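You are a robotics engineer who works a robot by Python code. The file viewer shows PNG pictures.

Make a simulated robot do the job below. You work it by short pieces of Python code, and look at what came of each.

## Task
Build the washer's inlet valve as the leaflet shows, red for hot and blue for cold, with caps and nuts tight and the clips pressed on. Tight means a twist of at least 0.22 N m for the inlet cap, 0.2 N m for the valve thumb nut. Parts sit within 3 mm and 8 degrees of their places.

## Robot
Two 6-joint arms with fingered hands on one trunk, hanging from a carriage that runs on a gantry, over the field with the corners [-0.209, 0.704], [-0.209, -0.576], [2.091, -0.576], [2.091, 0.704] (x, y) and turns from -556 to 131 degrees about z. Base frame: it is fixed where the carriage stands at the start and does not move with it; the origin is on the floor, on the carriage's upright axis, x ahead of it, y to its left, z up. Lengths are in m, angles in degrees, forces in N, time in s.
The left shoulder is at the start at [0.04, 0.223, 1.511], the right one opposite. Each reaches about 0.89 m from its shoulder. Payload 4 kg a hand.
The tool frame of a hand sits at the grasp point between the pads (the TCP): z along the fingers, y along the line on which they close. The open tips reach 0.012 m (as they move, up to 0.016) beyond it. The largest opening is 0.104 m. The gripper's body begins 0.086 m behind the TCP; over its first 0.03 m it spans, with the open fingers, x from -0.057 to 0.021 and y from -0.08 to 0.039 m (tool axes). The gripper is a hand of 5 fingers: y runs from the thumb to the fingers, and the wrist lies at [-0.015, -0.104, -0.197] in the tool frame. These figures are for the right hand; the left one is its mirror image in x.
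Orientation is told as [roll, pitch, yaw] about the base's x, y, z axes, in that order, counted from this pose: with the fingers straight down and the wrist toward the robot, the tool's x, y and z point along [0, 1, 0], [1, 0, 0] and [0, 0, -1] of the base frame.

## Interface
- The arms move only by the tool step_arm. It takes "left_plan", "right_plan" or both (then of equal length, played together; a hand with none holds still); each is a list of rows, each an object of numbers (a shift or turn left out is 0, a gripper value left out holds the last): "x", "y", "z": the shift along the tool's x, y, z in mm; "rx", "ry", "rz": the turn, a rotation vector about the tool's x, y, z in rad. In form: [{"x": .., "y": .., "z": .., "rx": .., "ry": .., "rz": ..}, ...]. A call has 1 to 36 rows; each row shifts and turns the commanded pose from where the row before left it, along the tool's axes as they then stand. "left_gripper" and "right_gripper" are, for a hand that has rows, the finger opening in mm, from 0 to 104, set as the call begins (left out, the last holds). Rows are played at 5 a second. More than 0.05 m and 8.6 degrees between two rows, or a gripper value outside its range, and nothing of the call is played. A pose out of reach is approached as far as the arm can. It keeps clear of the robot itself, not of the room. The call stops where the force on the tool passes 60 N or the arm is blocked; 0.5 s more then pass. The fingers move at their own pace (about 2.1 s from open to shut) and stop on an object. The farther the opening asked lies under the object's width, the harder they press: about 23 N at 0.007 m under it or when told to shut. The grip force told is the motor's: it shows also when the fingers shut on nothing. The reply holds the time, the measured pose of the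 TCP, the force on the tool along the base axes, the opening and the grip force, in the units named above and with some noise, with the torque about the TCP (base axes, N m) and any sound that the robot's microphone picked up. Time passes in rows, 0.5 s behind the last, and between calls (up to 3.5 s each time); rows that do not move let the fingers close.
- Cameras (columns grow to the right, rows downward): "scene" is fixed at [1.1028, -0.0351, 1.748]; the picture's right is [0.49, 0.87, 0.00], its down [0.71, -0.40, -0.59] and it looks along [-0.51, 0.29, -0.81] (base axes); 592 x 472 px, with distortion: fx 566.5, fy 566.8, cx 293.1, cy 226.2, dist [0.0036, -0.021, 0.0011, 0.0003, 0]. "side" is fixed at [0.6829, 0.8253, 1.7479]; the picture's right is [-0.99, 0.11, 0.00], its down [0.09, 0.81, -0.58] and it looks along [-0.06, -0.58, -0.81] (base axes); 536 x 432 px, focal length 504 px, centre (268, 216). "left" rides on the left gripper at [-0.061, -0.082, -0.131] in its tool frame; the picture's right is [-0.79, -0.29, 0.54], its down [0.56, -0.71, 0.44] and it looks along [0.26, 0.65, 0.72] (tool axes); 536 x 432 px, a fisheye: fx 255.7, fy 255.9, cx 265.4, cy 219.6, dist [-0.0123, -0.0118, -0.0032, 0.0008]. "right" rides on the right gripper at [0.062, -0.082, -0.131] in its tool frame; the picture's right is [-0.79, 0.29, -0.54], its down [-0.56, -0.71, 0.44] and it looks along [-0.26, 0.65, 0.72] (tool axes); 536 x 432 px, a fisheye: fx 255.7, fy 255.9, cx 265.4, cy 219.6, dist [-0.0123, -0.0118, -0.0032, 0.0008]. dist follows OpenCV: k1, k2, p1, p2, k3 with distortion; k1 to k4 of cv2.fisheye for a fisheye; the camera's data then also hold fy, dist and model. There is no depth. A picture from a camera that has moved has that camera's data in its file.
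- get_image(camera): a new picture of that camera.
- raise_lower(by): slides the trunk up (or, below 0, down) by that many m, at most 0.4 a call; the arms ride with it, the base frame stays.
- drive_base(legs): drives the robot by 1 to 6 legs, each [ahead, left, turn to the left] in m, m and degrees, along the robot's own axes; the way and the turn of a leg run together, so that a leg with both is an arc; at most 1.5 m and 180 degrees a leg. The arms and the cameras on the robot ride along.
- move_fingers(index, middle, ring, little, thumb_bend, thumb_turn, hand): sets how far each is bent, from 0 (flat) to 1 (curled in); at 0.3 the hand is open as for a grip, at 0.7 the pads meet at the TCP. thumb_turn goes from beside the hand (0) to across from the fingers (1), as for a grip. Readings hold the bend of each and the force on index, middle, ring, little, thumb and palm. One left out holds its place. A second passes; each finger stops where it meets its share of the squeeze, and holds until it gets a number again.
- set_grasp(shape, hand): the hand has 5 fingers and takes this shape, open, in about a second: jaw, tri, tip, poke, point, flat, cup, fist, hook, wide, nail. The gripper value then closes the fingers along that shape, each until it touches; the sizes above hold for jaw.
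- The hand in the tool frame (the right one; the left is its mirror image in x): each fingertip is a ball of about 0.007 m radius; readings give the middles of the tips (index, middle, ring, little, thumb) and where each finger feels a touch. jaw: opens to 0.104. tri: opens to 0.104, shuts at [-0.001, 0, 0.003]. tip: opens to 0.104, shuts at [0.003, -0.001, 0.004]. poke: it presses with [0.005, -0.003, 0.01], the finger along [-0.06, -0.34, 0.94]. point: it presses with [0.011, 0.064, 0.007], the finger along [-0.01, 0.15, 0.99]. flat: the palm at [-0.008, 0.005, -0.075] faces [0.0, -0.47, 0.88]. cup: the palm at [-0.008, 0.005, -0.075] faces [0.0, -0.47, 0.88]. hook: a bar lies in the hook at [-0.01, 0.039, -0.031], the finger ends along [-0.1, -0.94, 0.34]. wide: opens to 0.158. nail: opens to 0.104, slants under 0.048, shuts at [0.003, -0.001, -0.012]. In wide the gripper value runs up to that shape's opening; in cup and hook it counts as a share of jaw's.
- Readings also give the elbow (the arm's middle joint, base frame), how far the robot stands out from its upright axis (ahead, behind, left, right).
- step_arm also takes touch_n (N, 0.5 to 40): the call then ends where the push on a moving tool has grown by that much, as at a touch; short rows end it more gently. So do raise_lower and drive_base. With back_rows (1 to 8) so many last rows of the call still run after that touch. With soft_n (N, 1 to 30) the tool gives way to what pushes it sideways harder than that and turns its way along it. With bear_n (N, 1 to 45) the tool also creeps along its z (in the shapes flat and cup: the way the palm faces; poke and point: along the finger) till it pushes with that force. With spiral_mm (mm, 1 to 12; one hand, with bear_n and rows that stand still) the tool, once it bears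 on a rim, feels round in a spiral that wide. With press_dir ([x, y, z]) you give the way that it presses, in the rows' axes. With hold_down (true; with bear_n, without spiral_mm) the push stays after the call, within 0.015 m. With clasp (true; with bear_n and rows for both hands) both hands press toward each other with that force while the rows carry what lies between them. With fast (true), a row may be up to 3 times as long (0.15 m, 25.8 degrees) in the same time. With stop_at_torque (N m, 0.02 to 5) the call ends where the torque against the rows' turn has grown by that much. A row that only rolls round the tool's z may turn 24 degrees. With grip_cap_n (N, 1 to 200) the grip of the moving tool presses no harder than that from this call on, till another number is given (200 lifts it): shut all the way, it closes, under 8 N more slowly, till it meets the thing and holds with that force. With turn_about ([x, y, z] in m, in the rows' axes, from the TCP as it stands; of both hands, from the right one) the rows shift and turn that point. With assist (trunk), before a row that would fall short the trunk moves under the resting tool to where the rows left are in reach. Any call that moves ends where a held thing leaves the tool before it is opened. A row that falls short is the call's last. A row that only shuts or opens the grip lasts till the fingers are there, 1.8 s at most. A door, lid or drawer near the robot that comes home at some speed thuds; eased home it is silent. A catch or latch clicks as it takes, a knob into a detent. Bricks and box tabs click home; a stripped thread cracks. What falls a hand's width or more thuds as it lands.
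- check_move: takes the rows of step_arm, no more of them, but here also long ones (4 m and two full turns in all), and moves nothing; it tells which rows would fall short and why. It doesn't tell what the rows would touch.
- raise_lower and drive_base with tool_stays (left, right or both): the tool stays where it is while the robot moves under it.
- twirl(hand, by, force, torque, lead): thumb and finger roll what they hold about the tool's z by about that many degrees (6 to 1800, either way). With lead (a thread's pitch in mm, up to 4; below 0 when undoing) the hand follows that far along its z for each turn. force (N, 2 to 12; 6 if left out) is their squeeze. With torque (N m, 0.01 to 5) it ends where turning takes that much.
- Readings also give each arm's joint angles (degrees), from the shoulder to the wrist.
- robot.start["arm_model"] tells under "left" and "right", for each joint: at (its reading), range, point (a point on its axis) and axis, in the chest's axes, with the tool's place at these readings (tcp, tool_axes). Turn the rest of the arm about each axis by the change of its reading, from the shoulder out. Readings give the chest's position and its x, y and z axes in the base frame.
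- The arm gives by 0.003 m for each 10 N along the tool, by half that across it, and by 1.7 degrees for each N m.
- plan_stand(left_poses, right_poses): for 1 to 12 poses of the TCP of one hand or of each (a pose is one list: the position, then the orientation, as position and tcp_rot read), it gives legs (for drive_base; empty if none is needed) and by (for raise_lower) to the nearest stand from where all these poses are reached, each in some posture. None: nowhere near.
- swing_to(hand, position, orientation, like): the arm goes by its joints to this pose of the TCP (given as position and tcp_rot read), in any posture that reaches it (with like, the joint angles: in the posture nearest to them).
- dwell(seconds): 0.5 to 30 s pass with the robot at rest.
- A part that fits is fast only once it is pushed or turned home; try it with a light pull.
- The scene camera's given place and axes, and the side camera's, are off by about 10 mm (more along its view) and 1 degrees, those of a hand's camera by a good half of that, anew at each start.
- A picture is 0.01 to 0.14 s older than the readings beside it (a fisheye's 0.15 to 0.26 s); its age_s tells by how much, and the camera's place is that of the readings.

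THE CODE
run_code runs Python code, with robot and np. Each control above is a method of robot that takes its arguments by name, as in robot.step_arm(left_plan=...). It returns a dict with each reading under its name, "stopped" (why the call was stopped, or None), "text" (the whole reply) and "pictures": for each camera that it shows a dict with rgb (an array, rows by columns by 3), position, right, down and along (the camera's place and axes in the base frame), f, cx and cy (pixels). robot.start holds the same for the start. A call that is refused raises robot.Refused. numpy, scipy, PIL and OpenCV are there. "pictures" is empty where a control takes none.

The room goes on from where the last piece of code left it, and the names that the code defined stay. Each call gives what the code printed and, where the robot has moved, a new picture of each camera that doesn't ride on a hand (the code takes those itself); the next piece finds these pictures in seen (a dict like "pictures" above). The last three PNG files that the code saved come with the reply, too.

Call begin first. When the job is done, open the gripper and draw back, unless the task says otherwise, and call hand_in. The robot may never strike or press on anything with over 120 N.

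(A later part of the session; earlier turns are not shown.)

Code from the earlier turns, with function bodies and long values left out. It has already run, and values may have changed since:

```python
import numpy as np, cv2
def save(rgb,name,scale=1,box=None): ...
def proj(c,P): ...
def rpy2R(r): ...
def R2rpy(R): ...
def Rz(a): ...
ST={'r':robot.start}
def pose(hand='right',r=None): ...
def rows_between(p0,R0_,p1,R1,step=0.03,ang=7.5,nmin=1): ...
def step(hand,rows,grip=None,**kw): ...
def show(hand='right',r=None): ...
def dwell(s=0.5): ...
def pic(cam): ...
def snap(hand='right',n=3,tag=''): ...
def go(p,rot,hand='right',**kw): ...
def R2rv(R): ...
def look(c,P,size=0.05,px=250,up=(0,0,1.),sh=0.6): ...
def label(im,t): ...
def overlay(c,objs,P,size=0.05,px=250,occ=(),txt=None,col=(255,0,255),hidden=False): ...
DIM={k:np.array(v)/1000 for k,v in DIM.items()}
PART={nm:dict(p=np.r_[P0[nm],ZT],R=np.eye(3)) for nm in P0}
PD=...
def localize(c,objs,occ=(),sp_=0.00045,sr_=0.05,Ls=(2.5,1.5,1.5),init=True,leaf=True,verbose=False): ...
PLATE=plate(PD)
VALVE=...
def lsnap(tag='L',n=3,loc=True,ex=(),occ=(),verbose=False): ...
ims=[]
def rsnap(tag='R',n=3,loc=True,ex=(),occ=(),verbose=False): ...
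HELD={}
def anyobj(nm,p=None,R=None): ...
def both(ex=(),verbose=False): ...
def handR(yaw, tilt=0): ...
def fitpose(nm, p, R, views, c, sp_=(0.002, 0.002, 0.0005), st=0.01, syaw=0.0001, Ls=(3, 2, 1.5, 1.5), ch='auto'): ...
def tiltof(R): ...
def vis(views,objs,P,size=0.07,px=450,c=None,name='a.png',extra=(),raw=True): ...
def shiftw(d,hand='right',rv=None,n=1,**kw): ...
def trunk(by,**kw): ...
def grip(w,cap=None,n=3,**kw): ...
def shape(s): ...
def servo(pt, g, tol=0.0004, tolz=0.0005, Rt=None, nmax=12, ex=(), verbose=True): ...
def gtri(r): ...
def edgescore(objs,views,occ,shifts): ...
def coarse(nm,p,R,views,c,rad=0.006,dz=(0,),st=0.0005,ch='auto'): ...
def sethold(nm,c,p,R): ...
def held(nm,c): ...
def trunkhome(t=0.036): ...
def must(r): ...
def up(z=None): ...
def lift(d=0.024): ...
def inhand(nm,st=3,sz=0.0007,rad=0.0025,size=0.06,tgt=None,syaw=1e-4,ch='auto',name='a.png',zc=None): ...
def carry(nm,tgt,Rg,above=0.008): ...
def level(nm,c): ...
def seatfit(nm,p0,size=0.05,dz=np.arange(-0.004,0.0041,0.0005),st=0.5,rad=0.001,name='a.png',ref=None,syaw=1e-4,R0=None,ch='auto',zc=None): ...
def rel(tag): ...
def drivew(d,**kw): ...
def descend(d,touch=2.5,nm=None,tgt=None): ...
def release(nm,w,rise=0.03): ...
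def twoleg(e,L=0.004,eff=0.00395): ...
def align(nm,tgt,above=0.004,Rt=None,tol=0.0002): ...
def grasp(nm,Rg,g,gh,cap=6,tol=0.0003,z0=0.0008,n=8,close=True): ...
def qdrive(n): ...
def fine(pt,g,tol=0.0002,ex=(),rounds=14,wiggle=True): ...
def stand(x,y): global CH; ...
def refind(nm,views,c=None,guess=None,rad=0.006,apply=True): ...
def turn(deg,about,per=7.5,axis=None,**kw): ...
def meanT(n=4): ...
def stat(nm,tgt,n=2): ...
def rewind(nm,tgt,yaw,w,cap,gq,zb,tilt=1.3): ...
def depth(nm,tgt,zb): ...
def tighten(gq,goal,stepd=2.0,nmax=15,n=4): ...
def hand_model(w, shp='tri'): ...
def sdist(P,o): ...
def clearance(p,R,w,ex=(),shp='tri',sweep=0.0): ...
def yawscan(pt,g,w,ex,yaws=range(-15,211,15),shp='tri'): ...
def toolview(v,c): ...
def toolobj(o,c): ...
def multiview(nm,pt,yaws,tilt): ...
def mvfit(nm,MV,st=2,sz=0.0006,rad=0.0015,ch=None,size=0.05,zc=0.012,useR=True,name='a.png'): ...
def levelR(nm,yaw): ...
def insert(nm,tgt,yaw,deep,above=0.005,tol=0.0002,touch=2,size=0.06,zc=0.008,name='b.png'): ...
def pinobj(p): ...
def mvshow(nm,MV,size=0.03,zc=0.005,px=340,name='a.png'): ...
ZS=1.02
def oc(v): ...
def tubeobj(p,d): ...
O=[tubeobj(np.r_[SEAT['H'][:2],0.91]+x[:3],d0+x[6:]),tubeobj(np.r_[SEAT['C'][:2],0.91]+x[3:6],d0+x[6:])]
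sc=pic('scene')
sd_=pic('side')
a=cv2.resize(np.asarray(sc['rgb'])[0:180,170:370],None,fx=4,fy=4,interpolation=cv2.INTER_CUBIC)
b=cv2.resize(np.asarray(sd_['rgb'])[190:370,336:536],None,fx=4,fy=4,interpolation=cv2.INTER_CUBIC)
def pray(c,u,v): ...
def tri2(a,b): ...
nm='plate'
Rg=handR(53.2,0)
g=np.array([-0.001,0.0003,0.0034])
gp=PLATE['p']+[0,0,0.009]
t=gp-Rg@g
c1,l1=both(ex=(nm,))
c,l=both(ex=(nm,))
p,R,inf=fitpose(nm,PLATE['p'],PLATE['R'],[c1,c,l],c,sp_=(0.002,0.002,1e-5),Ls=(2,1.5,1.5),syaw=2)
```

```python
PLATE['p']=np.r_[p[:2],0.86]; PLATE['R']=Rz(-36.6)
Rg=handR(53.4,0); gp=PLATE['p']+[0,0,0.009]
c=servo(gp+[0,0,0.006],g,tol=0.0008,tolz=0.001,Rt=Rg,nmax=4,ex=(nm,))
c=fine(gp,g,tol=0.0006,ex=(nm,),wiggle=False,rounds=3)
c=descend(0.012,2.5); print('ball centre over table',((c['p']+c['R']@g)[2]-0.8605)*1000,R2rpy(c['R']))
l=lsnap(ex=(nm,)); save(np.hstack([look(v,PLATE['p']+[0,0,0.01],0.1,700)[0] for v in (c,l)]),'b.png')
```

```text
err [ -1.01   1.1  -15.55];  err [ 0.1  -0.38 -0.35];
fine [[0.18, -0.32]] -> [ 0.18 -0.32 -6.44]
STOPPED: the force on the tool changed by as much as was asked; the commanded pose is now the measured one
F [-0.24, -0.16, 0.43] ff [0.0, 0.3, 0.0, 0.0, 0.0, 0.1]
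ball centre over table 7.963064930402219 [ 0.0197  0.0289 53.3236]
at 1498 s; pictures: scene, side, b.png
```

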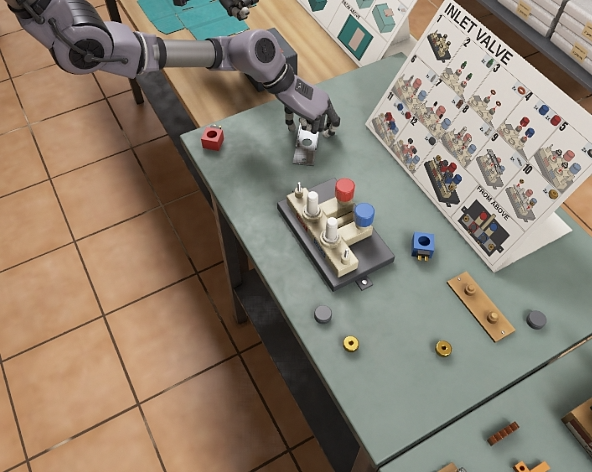

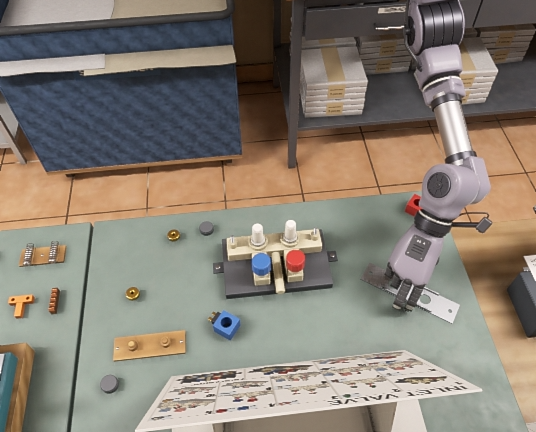

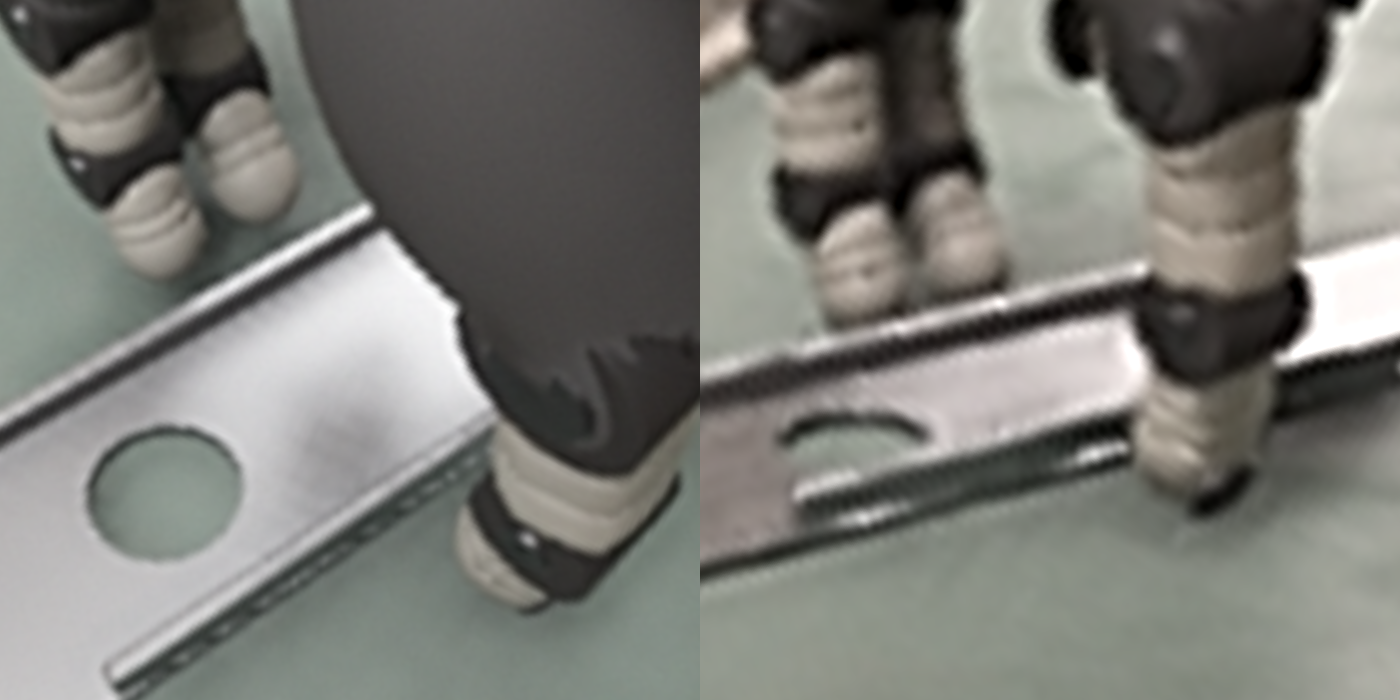

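```python
grip(0,cap=14,n=8); dwell(0.5); show()
c=rsnap(ex=(nm,)); sethold(nm,c,PLATE['p'],PLATE['R']); print(np.array(c['tips'])*1000)
trunk(0.012); r=dwell(1.0); show(); print(r['right_mean force'])
def platefit(name='a.png',tgt=None,views=None,size=0.2,st=1.5):
    c,l=both() if views is None else views; p0,R0=held('plate',c)
    p,R,inf=fitpose('plate',p0,R0,[c,l],c,sp_=(0.001,0.001,0.001),st=st,Ls=(3,2,1.5,1.2),syaw=1.5)
    print('plate d',np.round((p-p0)*1000,2),'tilt',tiltof(R),'yaw %.2f'%np.degrees(np.arctan2(R[1,0],R[0,0])),'sd',np.round(inf['sd'],2),inf['n'],round(inf['rms'],2))
    sethold('plate',c,p,R); print(' in tool',np.round(HELD['plate'][0]*1000,2),np.round(np.degrees(R2rv(HELD['plate'][1]@np.diag([-1,1,-1.]))),2))
    vis([c,l],[anyobj('plate',p,R)],p+[0,0,0.005],size,px=800,c=c,raw=False,name=name); return c,l,p,R
c,l,p,R=platefit()
```

```text
right p [0.3627, 0.4076, 0.8715] rot [0.0, 0.0, 53.4] F [0.2, -0.1, 0.4] T [-0.01, 0.01, 0.0] w 0.038 gf 13.6 ff [7.1, 6.4, 0.0, 0.0, 14.2, 0.1] q [17.4, -3.8, 0.0, 49.2, -39.1, -42.5, 61.6]
[[  8.   25.2   3.8]
 [ -9.6  26.6   4. ]
 [-27.5  -4.7 -66.3]
 [-42.5  -8.  -70.9]
 [  0.3 -28.6   2.8]]
right p [0.3627, 0.4076, 0.8844] rot [0.0, 0.1, 53.4] F [-0.4, 0.1, -1.3] T [0.0, 0.0, 0.01] w 0.0378 gf 13.9 ff [6.5, 6.1, 0.0, 0.1, 12.0, 0.0] q [17.3, -3.9, 0.0, 49.6, -38.9, -42.8, 61.2]
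[0.23, 0.03, -2.09]
plate d [-0.47 -0.98 -0.98] tilt [-0.2 -0.1] yaw -36.32 sd [0.09 0.1  0.11 0.16 0.14 0.13] 424 0.22
 in tool [-1.65 -0.79 12.87] [-0.23 -0.15 -0.35]
at 1503 s; pictures: scene, side, a.png
```

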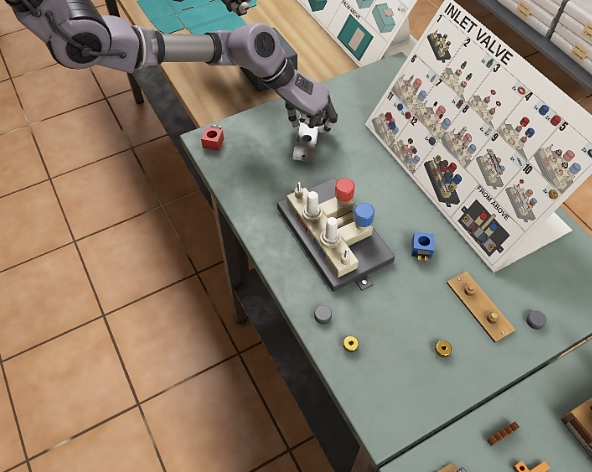

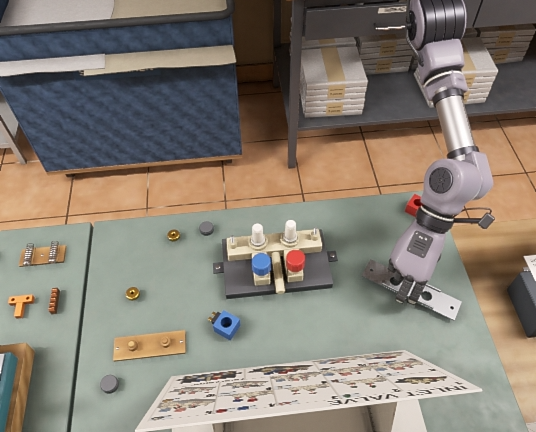

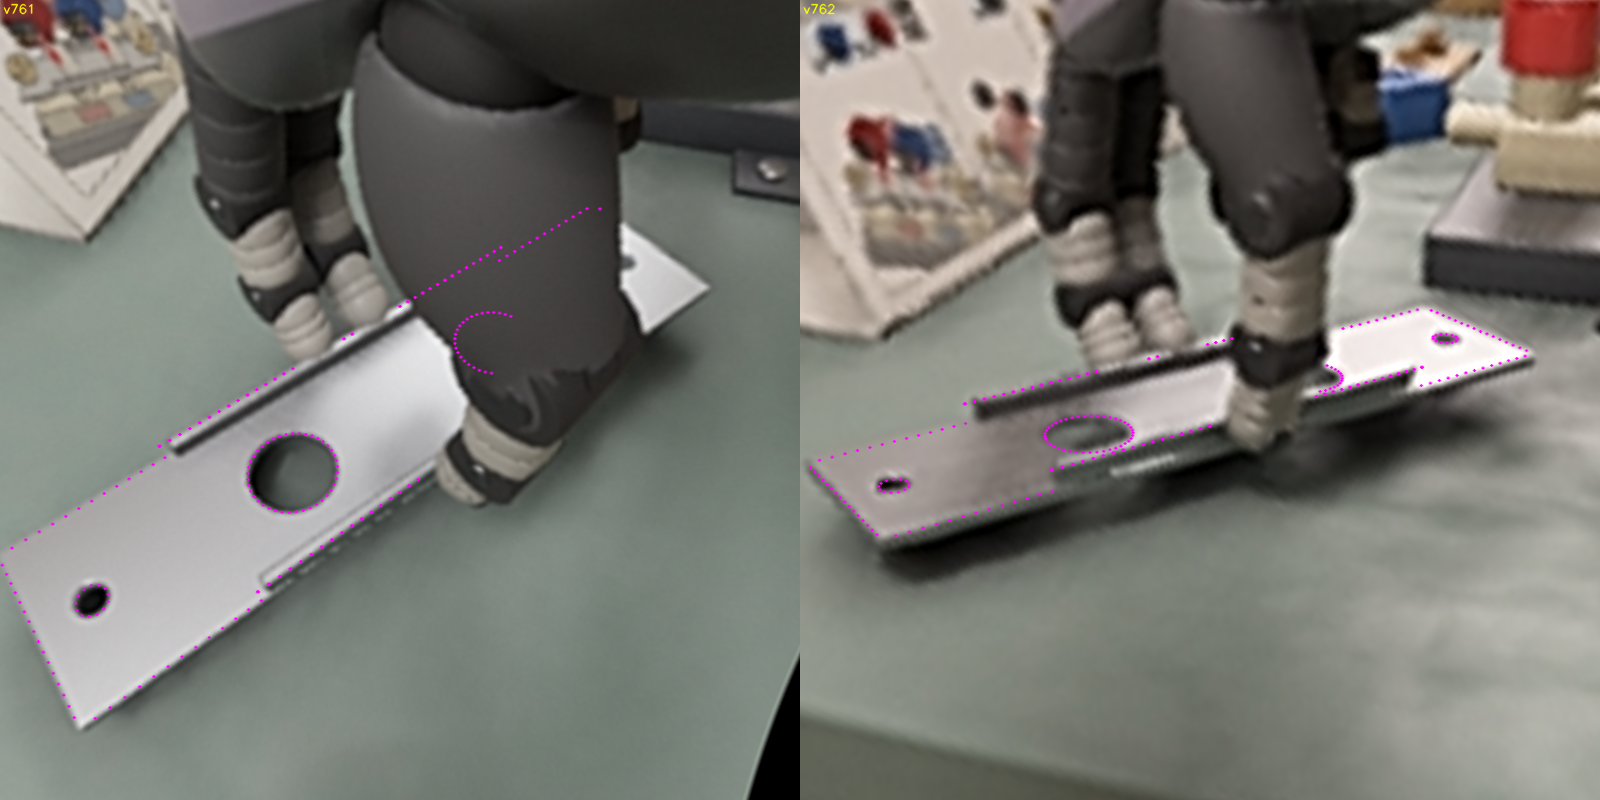

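```python
dwell(8); show(); c,l,p,R=platefit(); print(np.array(c['tips'])*1000)
```

```text
right p [0.3631, 0.4083, 0.8847] rot [0.0, 0.0, 53.4] F [0.2, -0.2, -0.2] T [0.01, 0.0, 0.0] w 0.0001 gf 14.4 ff [0.0, 0.0, 0.1, 0.0, 0.0, 0.1] q [17.4, -3.8, 0.0, 49.4, -38.9, -42.7, 61.3]
plate d [-0.17 -0.21  0.74] tilt [4.4 4.8] yaw -33.65 sd [0.33 0.24 0.21 0.33 0.25 0.38] 208 0.27
 in tool [-1.64 -1.06 12.13] [ 6.36  0.81 -3.07]
[[  6.7   6.1   6. ]
 [ -9.9   3.3   3.5]
 [-27.6  -4.8 -65.3]
 [-43.2  -8.5 -69.3]
 [ -0.6  -2.4   1.9]]
at 1513 s; pictures: scene, side, a.png
```

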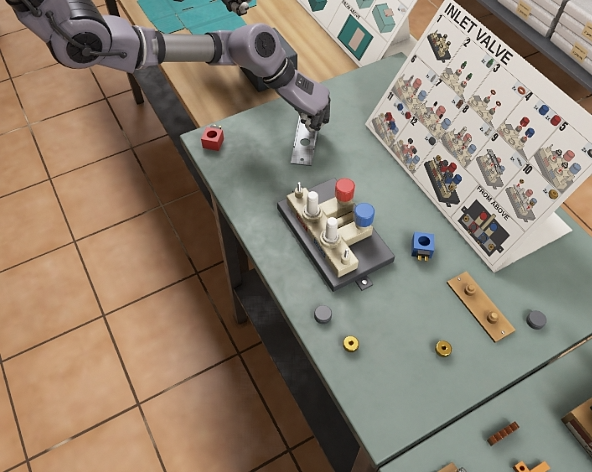

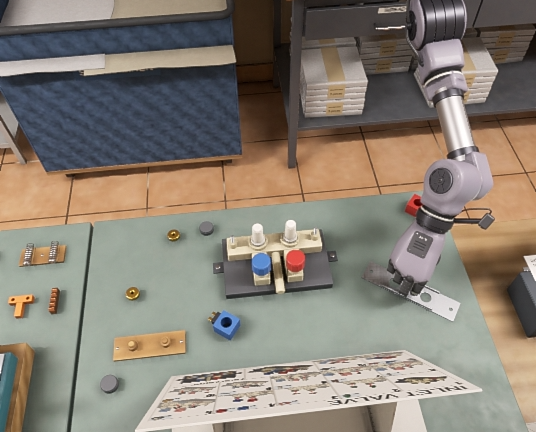

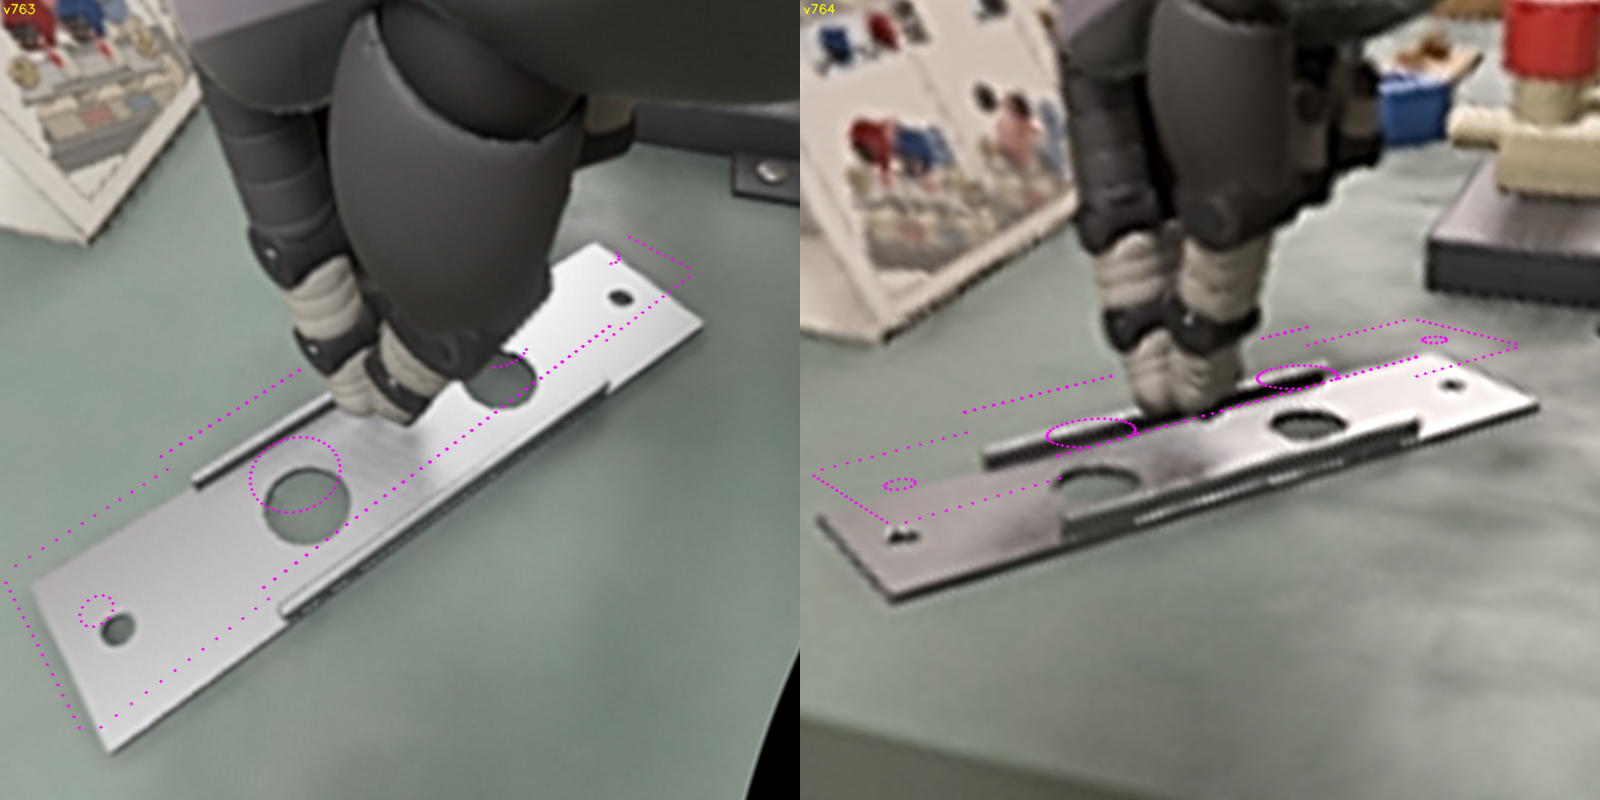

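```python
HELD.clear(); must(shiftw([0,0,0.04])); trunkhome()
grip(58); c,l=both(ex=('plate',))
p=coarse('plate',PLATE['p'],PLATE['R'],[c,l],c,0.006)
p,R,inf=fitpose('plate',p,PLATE['R'],[c,l],c,sp_=(0.003,0.003,1e-5),Ls=(4,3,2,1.5,1.5),syaw=3)
print((p-PLATE['p'])*1000,np.degrees(np.arctan2(R[1,0],R[0,0])),inf['n'],inf['rms']); PLATE['p']=p; PLATE['R']=R
vis([c,l],[anyobj('plate')],p,0.2,px=600,c=c,raw=False,name='b.png')
must(go([0.345,0.36,1.0],handR(110,0)))
ims=[]
def sideview(txt):
    c=rsnap(); l=lsnap(); print(txt,np.round(np.array(c['tips'])[[0,1,4]]*1000,1).tolist(),ST['r']['right_width'])
    im,v=look(l,c['p']+[0,0,0.012],0.11,600); im=np.ascontiguousarray(im)
    for y in range(-40,41,10):
        for z in range(-30,21,10):
            u=proj(v,(c['p']+c['R']@np.array([0,y,z])/1000)[None])[0]; cv2.circle(im,(int(u[0]),int(u[1])),2,(255,0,0) if y==0 or z==0 else (255,255,0),-1)
    ims.append(label(im,txt))
grip(42); sideview('tri42'); shape('nail'); grip(48); sideview('nail48'); grip(41); sideview('nail41')
save(np.hstack(ims),'a.png')
```

```text
STOPPED: stopped in row 1 (right hand): the held thing left the tool; the commanded pose is now the measured one
Traceback (most recent call last):
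  File "code132", line 1, in <module>
    HELD.clear(); must(shiftw([0,0,0.04])); trunkhome()
                  ~~~~^^^^^^^^^^^^^^^^^^^^
RuntimeError: move failed
at 1516 s; pictures: scene, side
```

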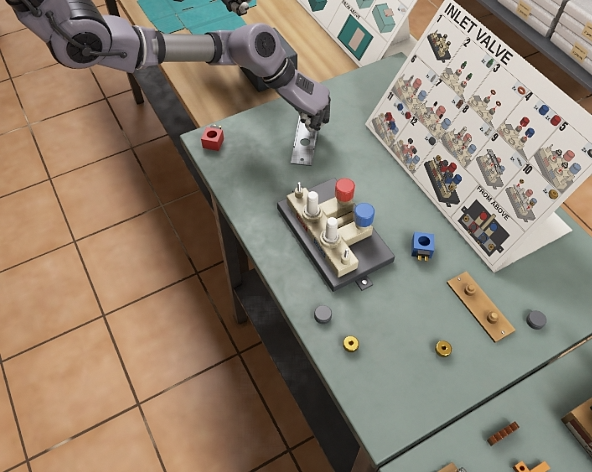

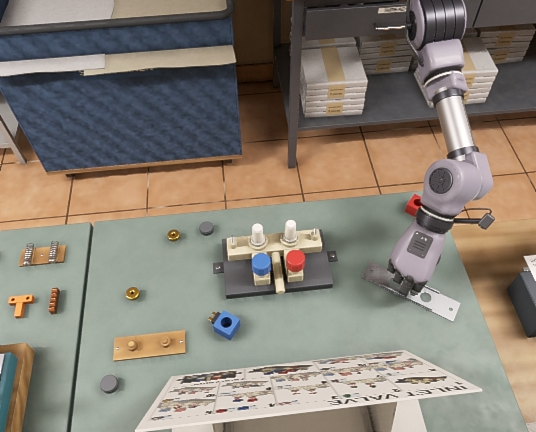

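```python
must(shiftw([0,0,0.04])); trunkhome()
grip(58); c,l=both(ex=('plate',))
p=coarse('plate',PLATE['p'],PLATE['R'],[c,l],c,0.006)
p,R,inf=fitpose('plate',p,PLATE['R'],[c,l],c,sp_=(0.003,0.003,1e-5),Ls=(4,3,2,1.5,1.5),syaw=3)
print((p-PLATE['p'])*1000,np.degrees(np.arctan2(R[1,0],R[0,0])),inf['n'],inf['rms']); PLATE['p']=p; PLATE['R']=R
vis([c,l],[anyobj('plate')],p,0.2,px=600,c=c,raw=False,name='b.png')
must(go([0.345,0.36,0.99],handR(110,0)))
ims=[]
def sideview(txt):
    c=rsnap(); l=lsnap(); print(txt,np.round(np.array(c['tips'])[[0,1,4]]*1000,1).tolist(),ST['r']['right_width'])
    im,v=look(l,c['p']+[0,0,0.012],0.11,600); im=np.ascontiguousarray(im)
    for y in range(-40,41,10):
        for z in range(-30,21,10):
            u=proj(v,(c['p']+c['R']@np.array([0,y,z])/1000)[None])[0]; cv2.circle(im,(int(u[0]),int(u[1])),2,(255,0,0) if y==0 or z==0 else (255,255,0),-1)
    ims.append(label(im,txt))
grip(42); sideview('tri42'); shape('nail'); grip(48); sideview('nail48'); grip(41); sideview('nail41')
save(np.hstack(ims),'a.png')
```

```text
[-2.4381 -3.6424 -0.0019] -36.61330280498213 574 0.193119065246652
tri42 [[8.2, 27.6, 4.4], [-10.2, 28.2, 4.0], [0.5, -28.5, 2.9]] 0.0409
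nail48 [[8.8, 29.5, -12.3], [-10.2, -3.9, -46.4], [1.0, -33.1, -13.2]] 0.0478
nail41 [[8.0, 26.3, -12.4], [-10.2, -3.9, -46.4], [0.4, -29.4, -12.1]] 0.04
at 1530 s; pictures: scene, side, b.png, a.png
```

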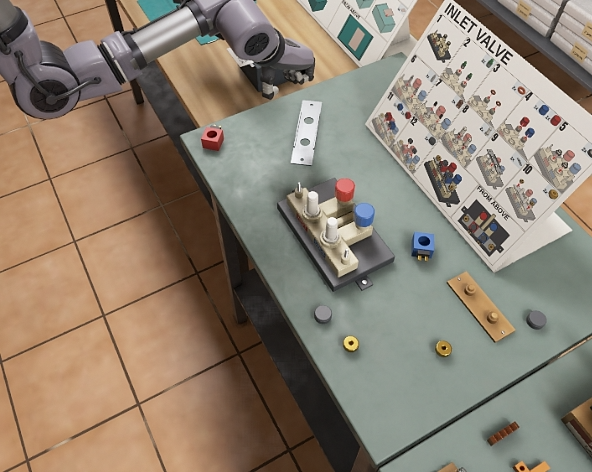

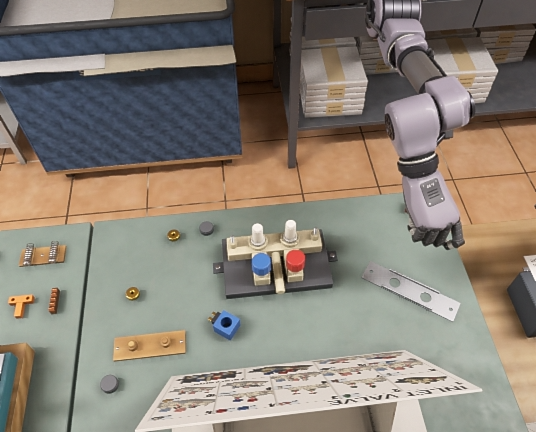

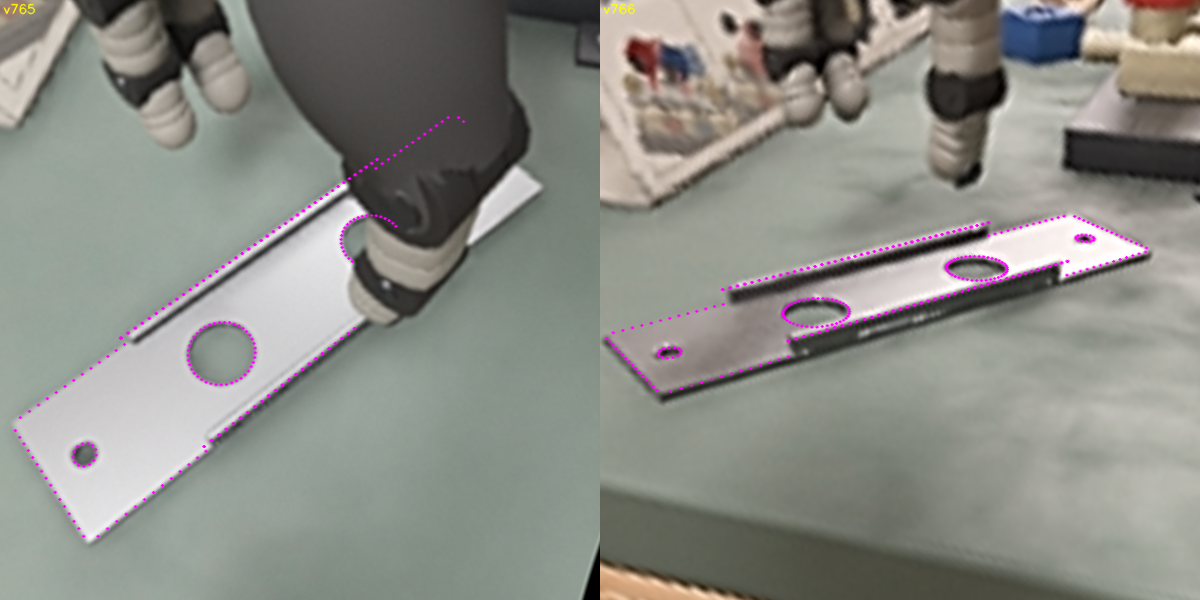

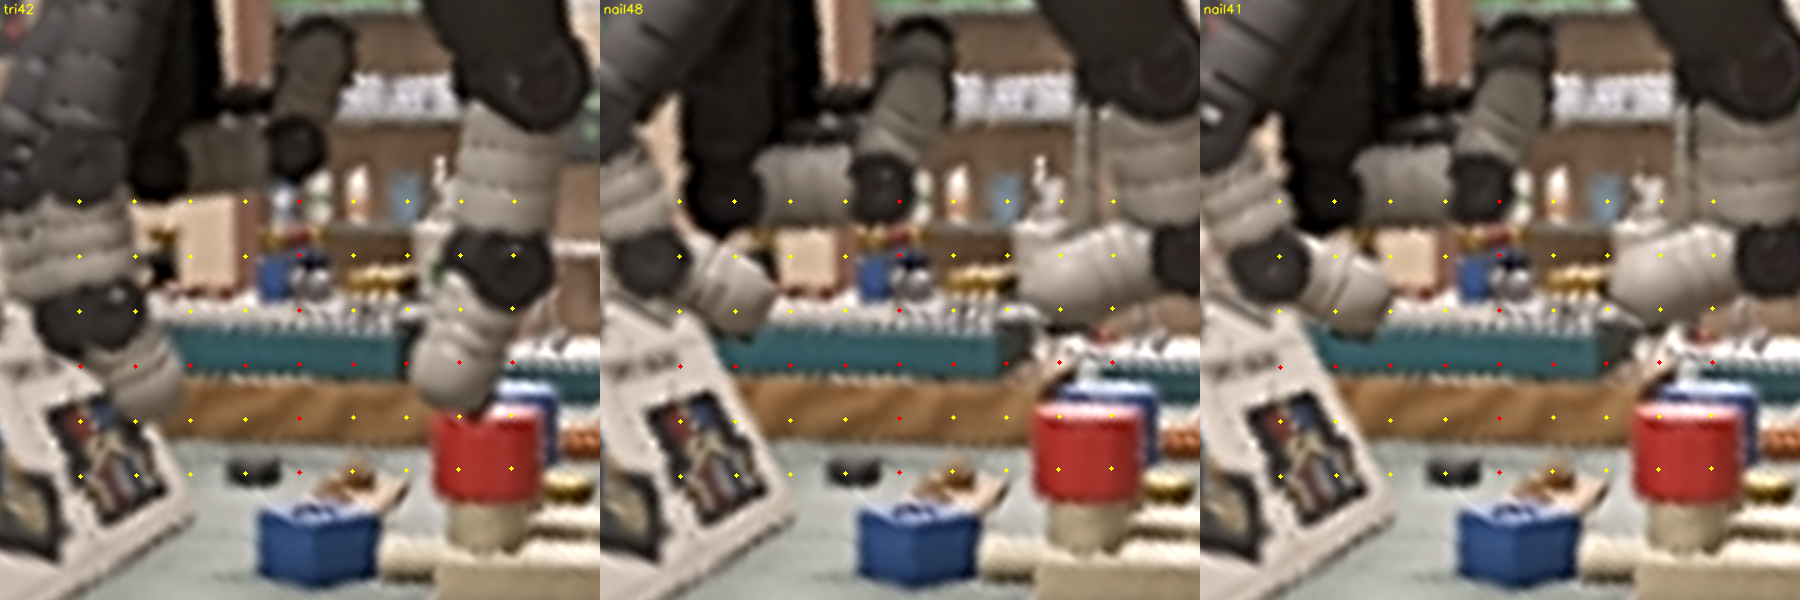

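```python
print(VALVE['p'],VALVE['R'])
for q in VALVE['prims']: print(tuple(np.round(x*1000,1).item() if not isinstance(x,str) else x for x in q))
print(PLATE['p'])
# the jig's hot side, seen from the hand
grip(58); shape('tri'); grip(58)
must(go([0.44,0.36,0.96],handR(90,0))); c,l=both()
save(np.hstack([overlay(v,[VALVE],np.array([0.52,0.34,0.88]),0.16,700) for v in (c,l)]),'a.png')
```

```text
[0.6161 0.2875 0.86  ] [[ 1.     -0.0003  0.    ]
 [ 0.0003  1.      0.    ]
 [ 0.      0.      1.    ]]
('b', 0, 29.6, 0, 19.9, 104.5, 64.5, 'tbs')
('b', 0, 0, 19.9, 44.6, 93.6, 20.6, 'tbs')
('c', -32.0, 0, 44.6, 54.7, 18.6, 14.4, 'tbsi')
('c', -32.0, 67.1, 44.5, 75.3, 12.7, 9.3, 'tbsi')
('b', -32.0, 51.2, 19.9, 44.5, 14.9, 30.6, 'tbs')
('c', -82.1, 0, 44.6, 60.0, 7.8, 0, 'tbsi')
('c', -82.1, 0, 60.0, 81.1, 2.1, 0, 'ts')
('c', 32.0, 0, 44.6, 54.7, 18.6, 14.4, 'tbsi')
('c', 32.0, 67.1, 44.5, 75.3, 12.7, 9.3, 'tbsi')
('b', 32.0, 51.2, 19.9, 44.5, 14.9, 30.6, 'tbs')
('c', 82.1, 0, 44.6, 60.0, 7.8, 0, 'tbsi')
('c', 82.1, 0, 60.0, 81.1, 2.1, 0, 'ts')
('b', 0, 60.0, 23.9, 39.9, 8.0, 45.0, '')
[0.3618 0.4034 0.86  ]
at 1537 s; pictures: scene, side, a.png
```

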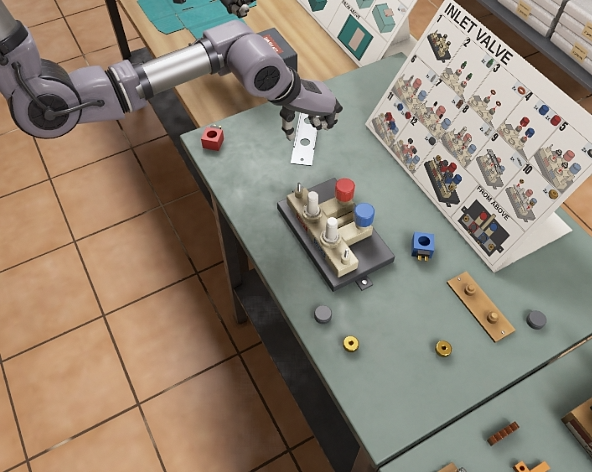

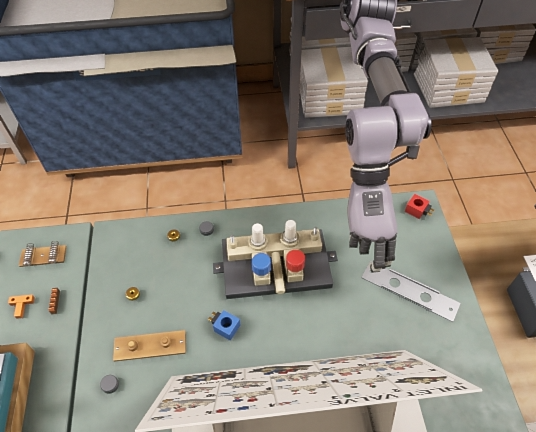

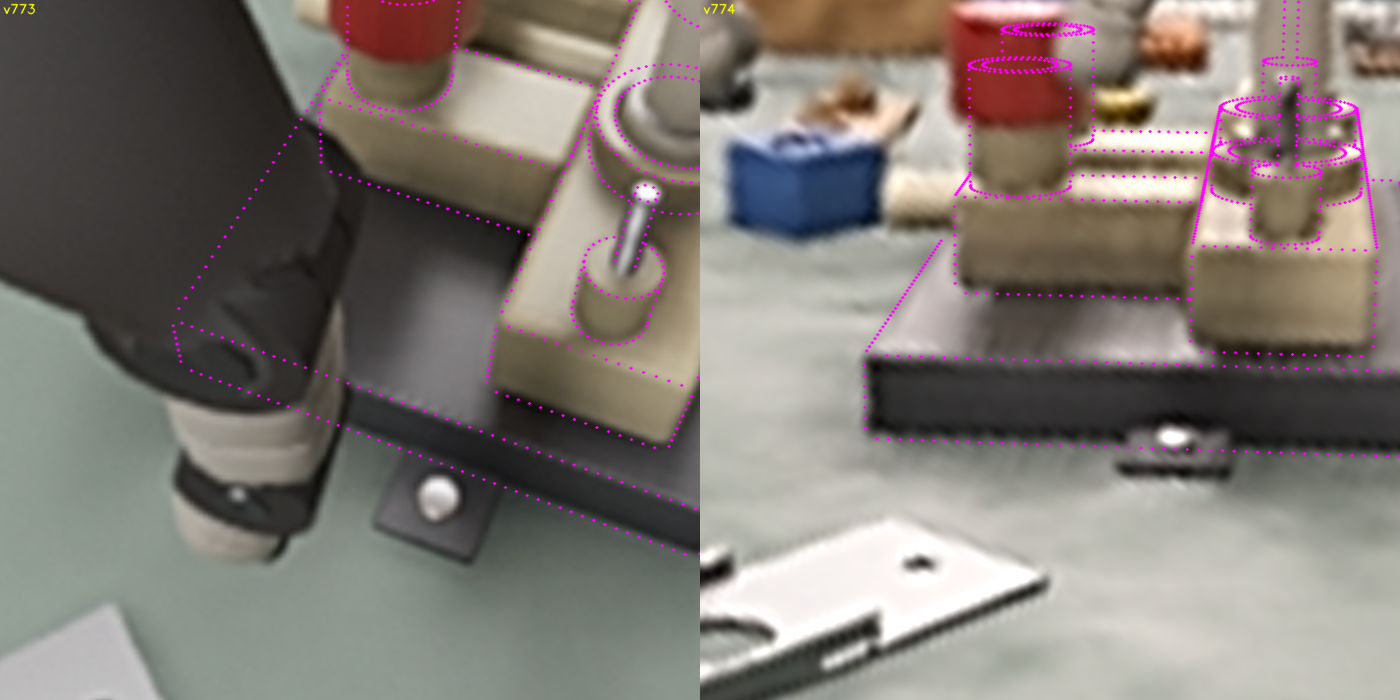

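```python
nm='plate'; g=np.array([-0.0012,-0.0006,0.0034])
def platetouch(yaw,tilt=1.2):
    Rg=handR(yaw,tilt); gp=PLATE['p']+[0,0,0.009]
    c=servo(gp+[0,0,0.006],g,tol=0.0008,tolz=0.001,Rt=Rg,nmax=4,ex=(nm,))
    c=descend(0.012,3.5); print('ball centres over table',np.round(((c['p']+np.array(c['tips'])@c['R'].T)[[0,1,4],2]-0.8605)*1000,1),R2rpy(c['R'])); return c
grip(54); Rg=handR(53.4,1.2); must(go(PLATE['p']+[0,0,0.05]-Rg@g,Rg))
c=platetouch(53.4)
grip(0,cap=8,n=8); show(); c=rsnap(ex=(nm,)); sethold(nm,c,PLATE['p'],PLATE['R'])
p0,R0=pose(); R1=handR(90,1.2); p1=np.array([0.380,0.356,0.86])-R1@HELD[nm][0]; p1[2]=p0[2]; p2=p1+[0.027,0,0]
rows=rows_between(p0,R0,p1,R1,0.008,4)+rows_between(p1,R1,p2,R1,0.007)
step('right',rows,bear_n=2); show()
c,l,p,R=platefit(); print(p)
```

```text
err [  1.5   -0.5  -33.34];  err [-0.36  1.92 -0.67];  err [-0.18 -1.12 -0.67];  err [-0.13 -0.95 -0.52];
STOPPED: the force on the tool changed by as much as was asked; the commanded pose is now the measured one
F [0.18, -0.17, 0.09] ff [0.0, 0.0, 0.1, 0.1, 0.4, 0.0]
ball centres over table [9.1 8.6 8.5] [ 0.1998 -1.4338 53.4482]
right p [0.362, 0.4063, 0.8726] rot [0.3, -1.4, 53.5] F [-0.9, -0.1, 0.0] T [0.03, 0.01, 0.03] w 0.0387 gf 7.9 ff [3.9, 3.5, 0.0, 0.0, 8.1, 0.0] q [16.2, -4.1, 0.0, 50.1, -41.5, -41.5, 63.3]
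right p [0.4042, 0.3555, 0.8732] rot [0.2, -2.4, 143.3] F [-0.7, -0.7, 2.4] T [-0.01, 0.05, 0.01] w 0.038 gf 7.8 ff [5.0, 3.0, 0.0, 0.1, 8.2, 0.0] q [17.6, 17.1, 0.0, 58.5, 55.9, -62.5, -75.4]
plate d [ 1.16  0.09 -0.62] tilt [ 0.7 -0.6] yaw 76.87 sd [0.28 0.14 0.49 0.44 0.31 0.27] 160 0.18
 in tool [-2.3  -3.15 13.18] [2.03 0.05 0.31]
[0.4104 0.3748 0.8595]
at 1555 s; pictures: scene, side, a.png
```

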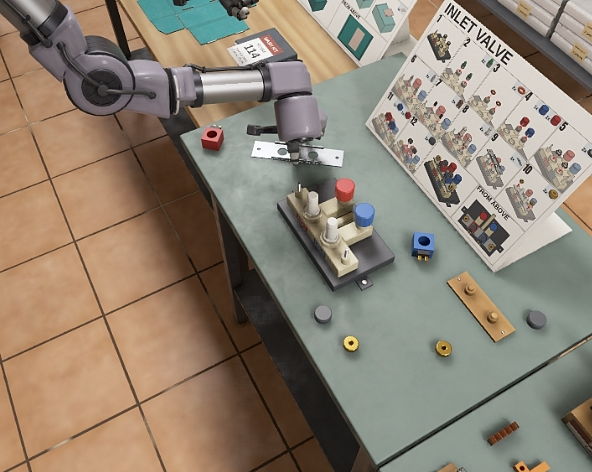

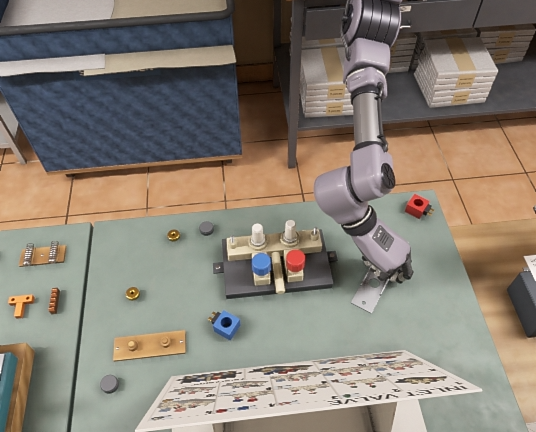

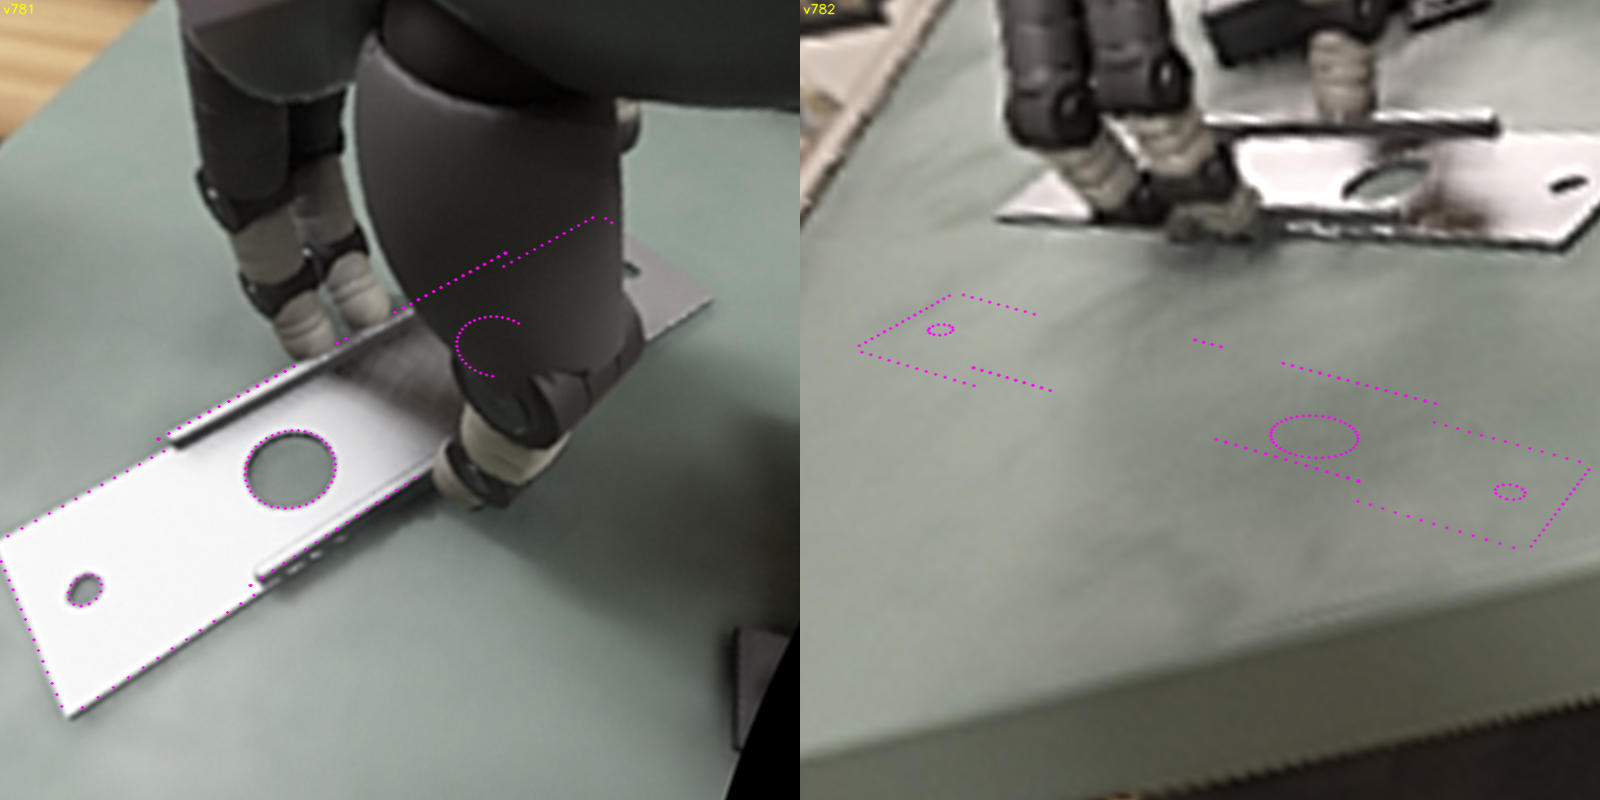

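```python
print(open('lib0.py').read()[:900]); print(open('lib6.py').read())
R0=np.array([[0,1,0],[1,0,0],[0,0,-1.]])
print(rpy2R([0,0,90]),R2rpy(rpy2R([1,2,90])))
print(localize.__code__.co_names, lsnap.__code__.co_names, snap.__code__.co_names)
```

```text
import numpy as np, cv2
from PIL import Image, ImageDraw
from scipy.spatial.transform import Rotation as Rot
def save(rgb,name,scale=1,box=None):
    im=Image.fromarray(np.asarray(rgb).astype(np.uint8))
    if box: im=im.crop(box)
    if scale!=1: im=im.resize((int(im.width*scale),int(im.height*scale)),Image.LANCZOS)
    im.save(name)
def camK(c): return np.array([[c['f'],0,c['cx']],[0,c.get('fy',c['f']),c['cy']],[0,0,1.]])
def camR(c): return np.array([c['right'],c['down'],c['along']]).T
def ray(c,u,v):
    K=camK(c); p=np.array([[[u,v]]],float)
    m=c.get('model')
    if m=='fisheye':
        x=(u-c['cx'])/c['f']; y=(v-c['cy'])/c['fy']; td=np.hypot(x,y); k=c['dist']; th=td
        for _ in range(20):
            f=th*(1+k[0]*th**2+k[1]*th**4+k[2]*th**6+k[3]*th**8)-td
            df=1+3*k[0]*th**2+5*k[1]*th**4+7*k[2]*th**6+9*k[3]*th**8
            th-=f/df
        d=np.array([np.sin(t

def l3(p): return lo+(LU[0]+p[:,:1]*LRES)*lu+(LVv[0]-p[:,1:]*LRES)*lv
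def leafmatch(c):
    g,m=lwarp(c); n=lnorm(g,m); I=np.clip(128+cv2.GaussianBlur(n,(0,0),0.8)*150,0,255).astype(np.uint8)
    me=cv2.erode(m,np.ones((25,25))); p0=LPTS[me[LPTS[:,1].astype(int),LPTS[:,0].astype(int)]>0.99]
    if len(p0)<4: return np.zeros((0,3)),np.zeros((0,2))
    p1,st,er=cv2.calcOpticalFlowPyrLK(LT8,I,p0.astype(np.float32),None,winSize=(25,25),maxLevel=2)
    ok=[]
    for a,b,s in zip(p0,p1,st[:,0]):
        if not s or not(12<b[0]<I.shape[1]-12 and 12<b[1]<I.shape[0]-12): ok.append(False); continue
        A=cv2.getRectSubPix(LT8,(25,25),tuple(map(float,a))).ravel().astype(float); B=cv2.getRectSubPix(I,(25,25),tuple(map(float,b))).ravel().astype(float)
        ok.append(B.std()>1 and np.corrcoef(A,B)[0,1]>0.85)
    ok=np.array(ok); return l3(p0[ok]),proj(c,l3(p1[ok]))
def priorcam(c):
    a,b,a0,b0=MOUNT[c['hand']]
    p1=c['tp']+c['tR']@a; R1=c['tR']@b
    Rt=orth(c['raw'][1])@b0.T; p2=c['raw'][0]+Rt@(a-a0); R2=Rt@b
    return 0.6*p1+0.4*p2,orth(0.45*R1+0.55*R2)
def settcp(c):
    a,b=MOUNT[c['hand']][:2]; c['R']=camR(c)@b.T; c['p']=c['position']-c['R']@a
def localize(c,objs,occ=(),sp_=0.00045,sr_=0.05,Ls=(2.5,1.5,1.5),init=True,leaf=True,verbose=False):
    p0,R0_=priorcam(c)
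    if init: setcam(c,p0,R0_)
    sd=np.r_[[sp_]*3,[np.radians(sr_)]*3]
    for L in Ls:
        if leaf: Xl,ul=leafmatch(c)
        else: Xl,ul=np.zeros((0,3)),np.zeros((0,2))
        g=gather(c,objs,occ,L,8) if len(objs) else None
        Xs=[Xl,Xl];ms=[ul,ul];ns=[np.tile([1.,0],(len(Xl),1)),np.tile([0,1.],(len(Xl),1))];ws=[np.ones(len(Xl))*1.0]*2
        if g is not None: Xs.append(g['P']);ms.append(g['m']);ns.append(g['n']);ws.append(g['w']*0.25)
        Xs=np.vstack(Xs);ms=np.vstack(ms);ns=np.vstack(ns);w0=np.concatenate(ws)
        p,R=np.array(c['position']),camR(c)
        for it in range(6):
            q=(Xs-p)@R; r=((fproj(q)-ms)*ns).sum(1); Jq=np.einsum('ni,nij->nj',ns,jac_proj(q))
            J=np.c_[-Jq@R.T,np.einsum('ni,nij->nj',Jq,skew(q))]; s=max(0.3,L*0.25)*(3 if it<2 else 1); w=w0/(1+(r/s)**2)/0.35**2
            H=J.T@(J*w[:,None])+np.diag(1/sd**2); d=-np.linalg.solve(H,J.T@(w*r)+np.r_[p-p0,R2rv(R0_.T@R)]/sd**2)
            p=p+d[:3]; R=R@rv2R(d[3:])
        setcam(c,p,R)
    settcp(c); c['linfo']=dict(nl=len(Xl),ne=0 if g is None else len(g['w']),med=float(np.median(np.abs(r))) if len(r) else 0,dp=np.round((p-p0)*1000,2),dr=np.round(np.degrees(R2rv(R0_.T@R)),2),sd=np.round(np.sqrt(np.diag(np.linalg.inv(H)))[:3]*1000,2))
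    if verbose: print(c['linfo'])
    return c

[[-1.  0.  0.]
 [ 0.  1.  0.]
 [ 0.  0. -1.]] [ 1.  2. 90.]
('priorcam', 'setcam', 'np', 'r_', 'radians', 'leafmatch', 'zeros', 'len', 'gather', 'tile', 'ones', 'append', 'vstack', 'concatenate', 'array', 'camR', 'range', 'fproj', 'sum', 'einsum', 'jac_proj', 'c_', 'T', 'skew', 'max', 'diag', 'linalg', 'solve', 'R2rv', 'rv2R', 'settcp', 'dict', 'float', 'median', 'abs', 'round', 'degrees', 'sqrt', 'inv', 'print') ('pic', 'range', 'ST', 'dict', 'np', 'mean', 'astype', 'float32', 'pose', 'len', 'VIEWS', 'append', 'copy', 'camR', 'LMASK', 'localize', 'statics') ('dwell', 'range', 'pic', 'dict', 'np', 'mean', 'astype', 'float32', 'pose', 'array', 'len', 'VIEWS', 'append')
at 1555 s; pictures: none, as the robot has not moved
```

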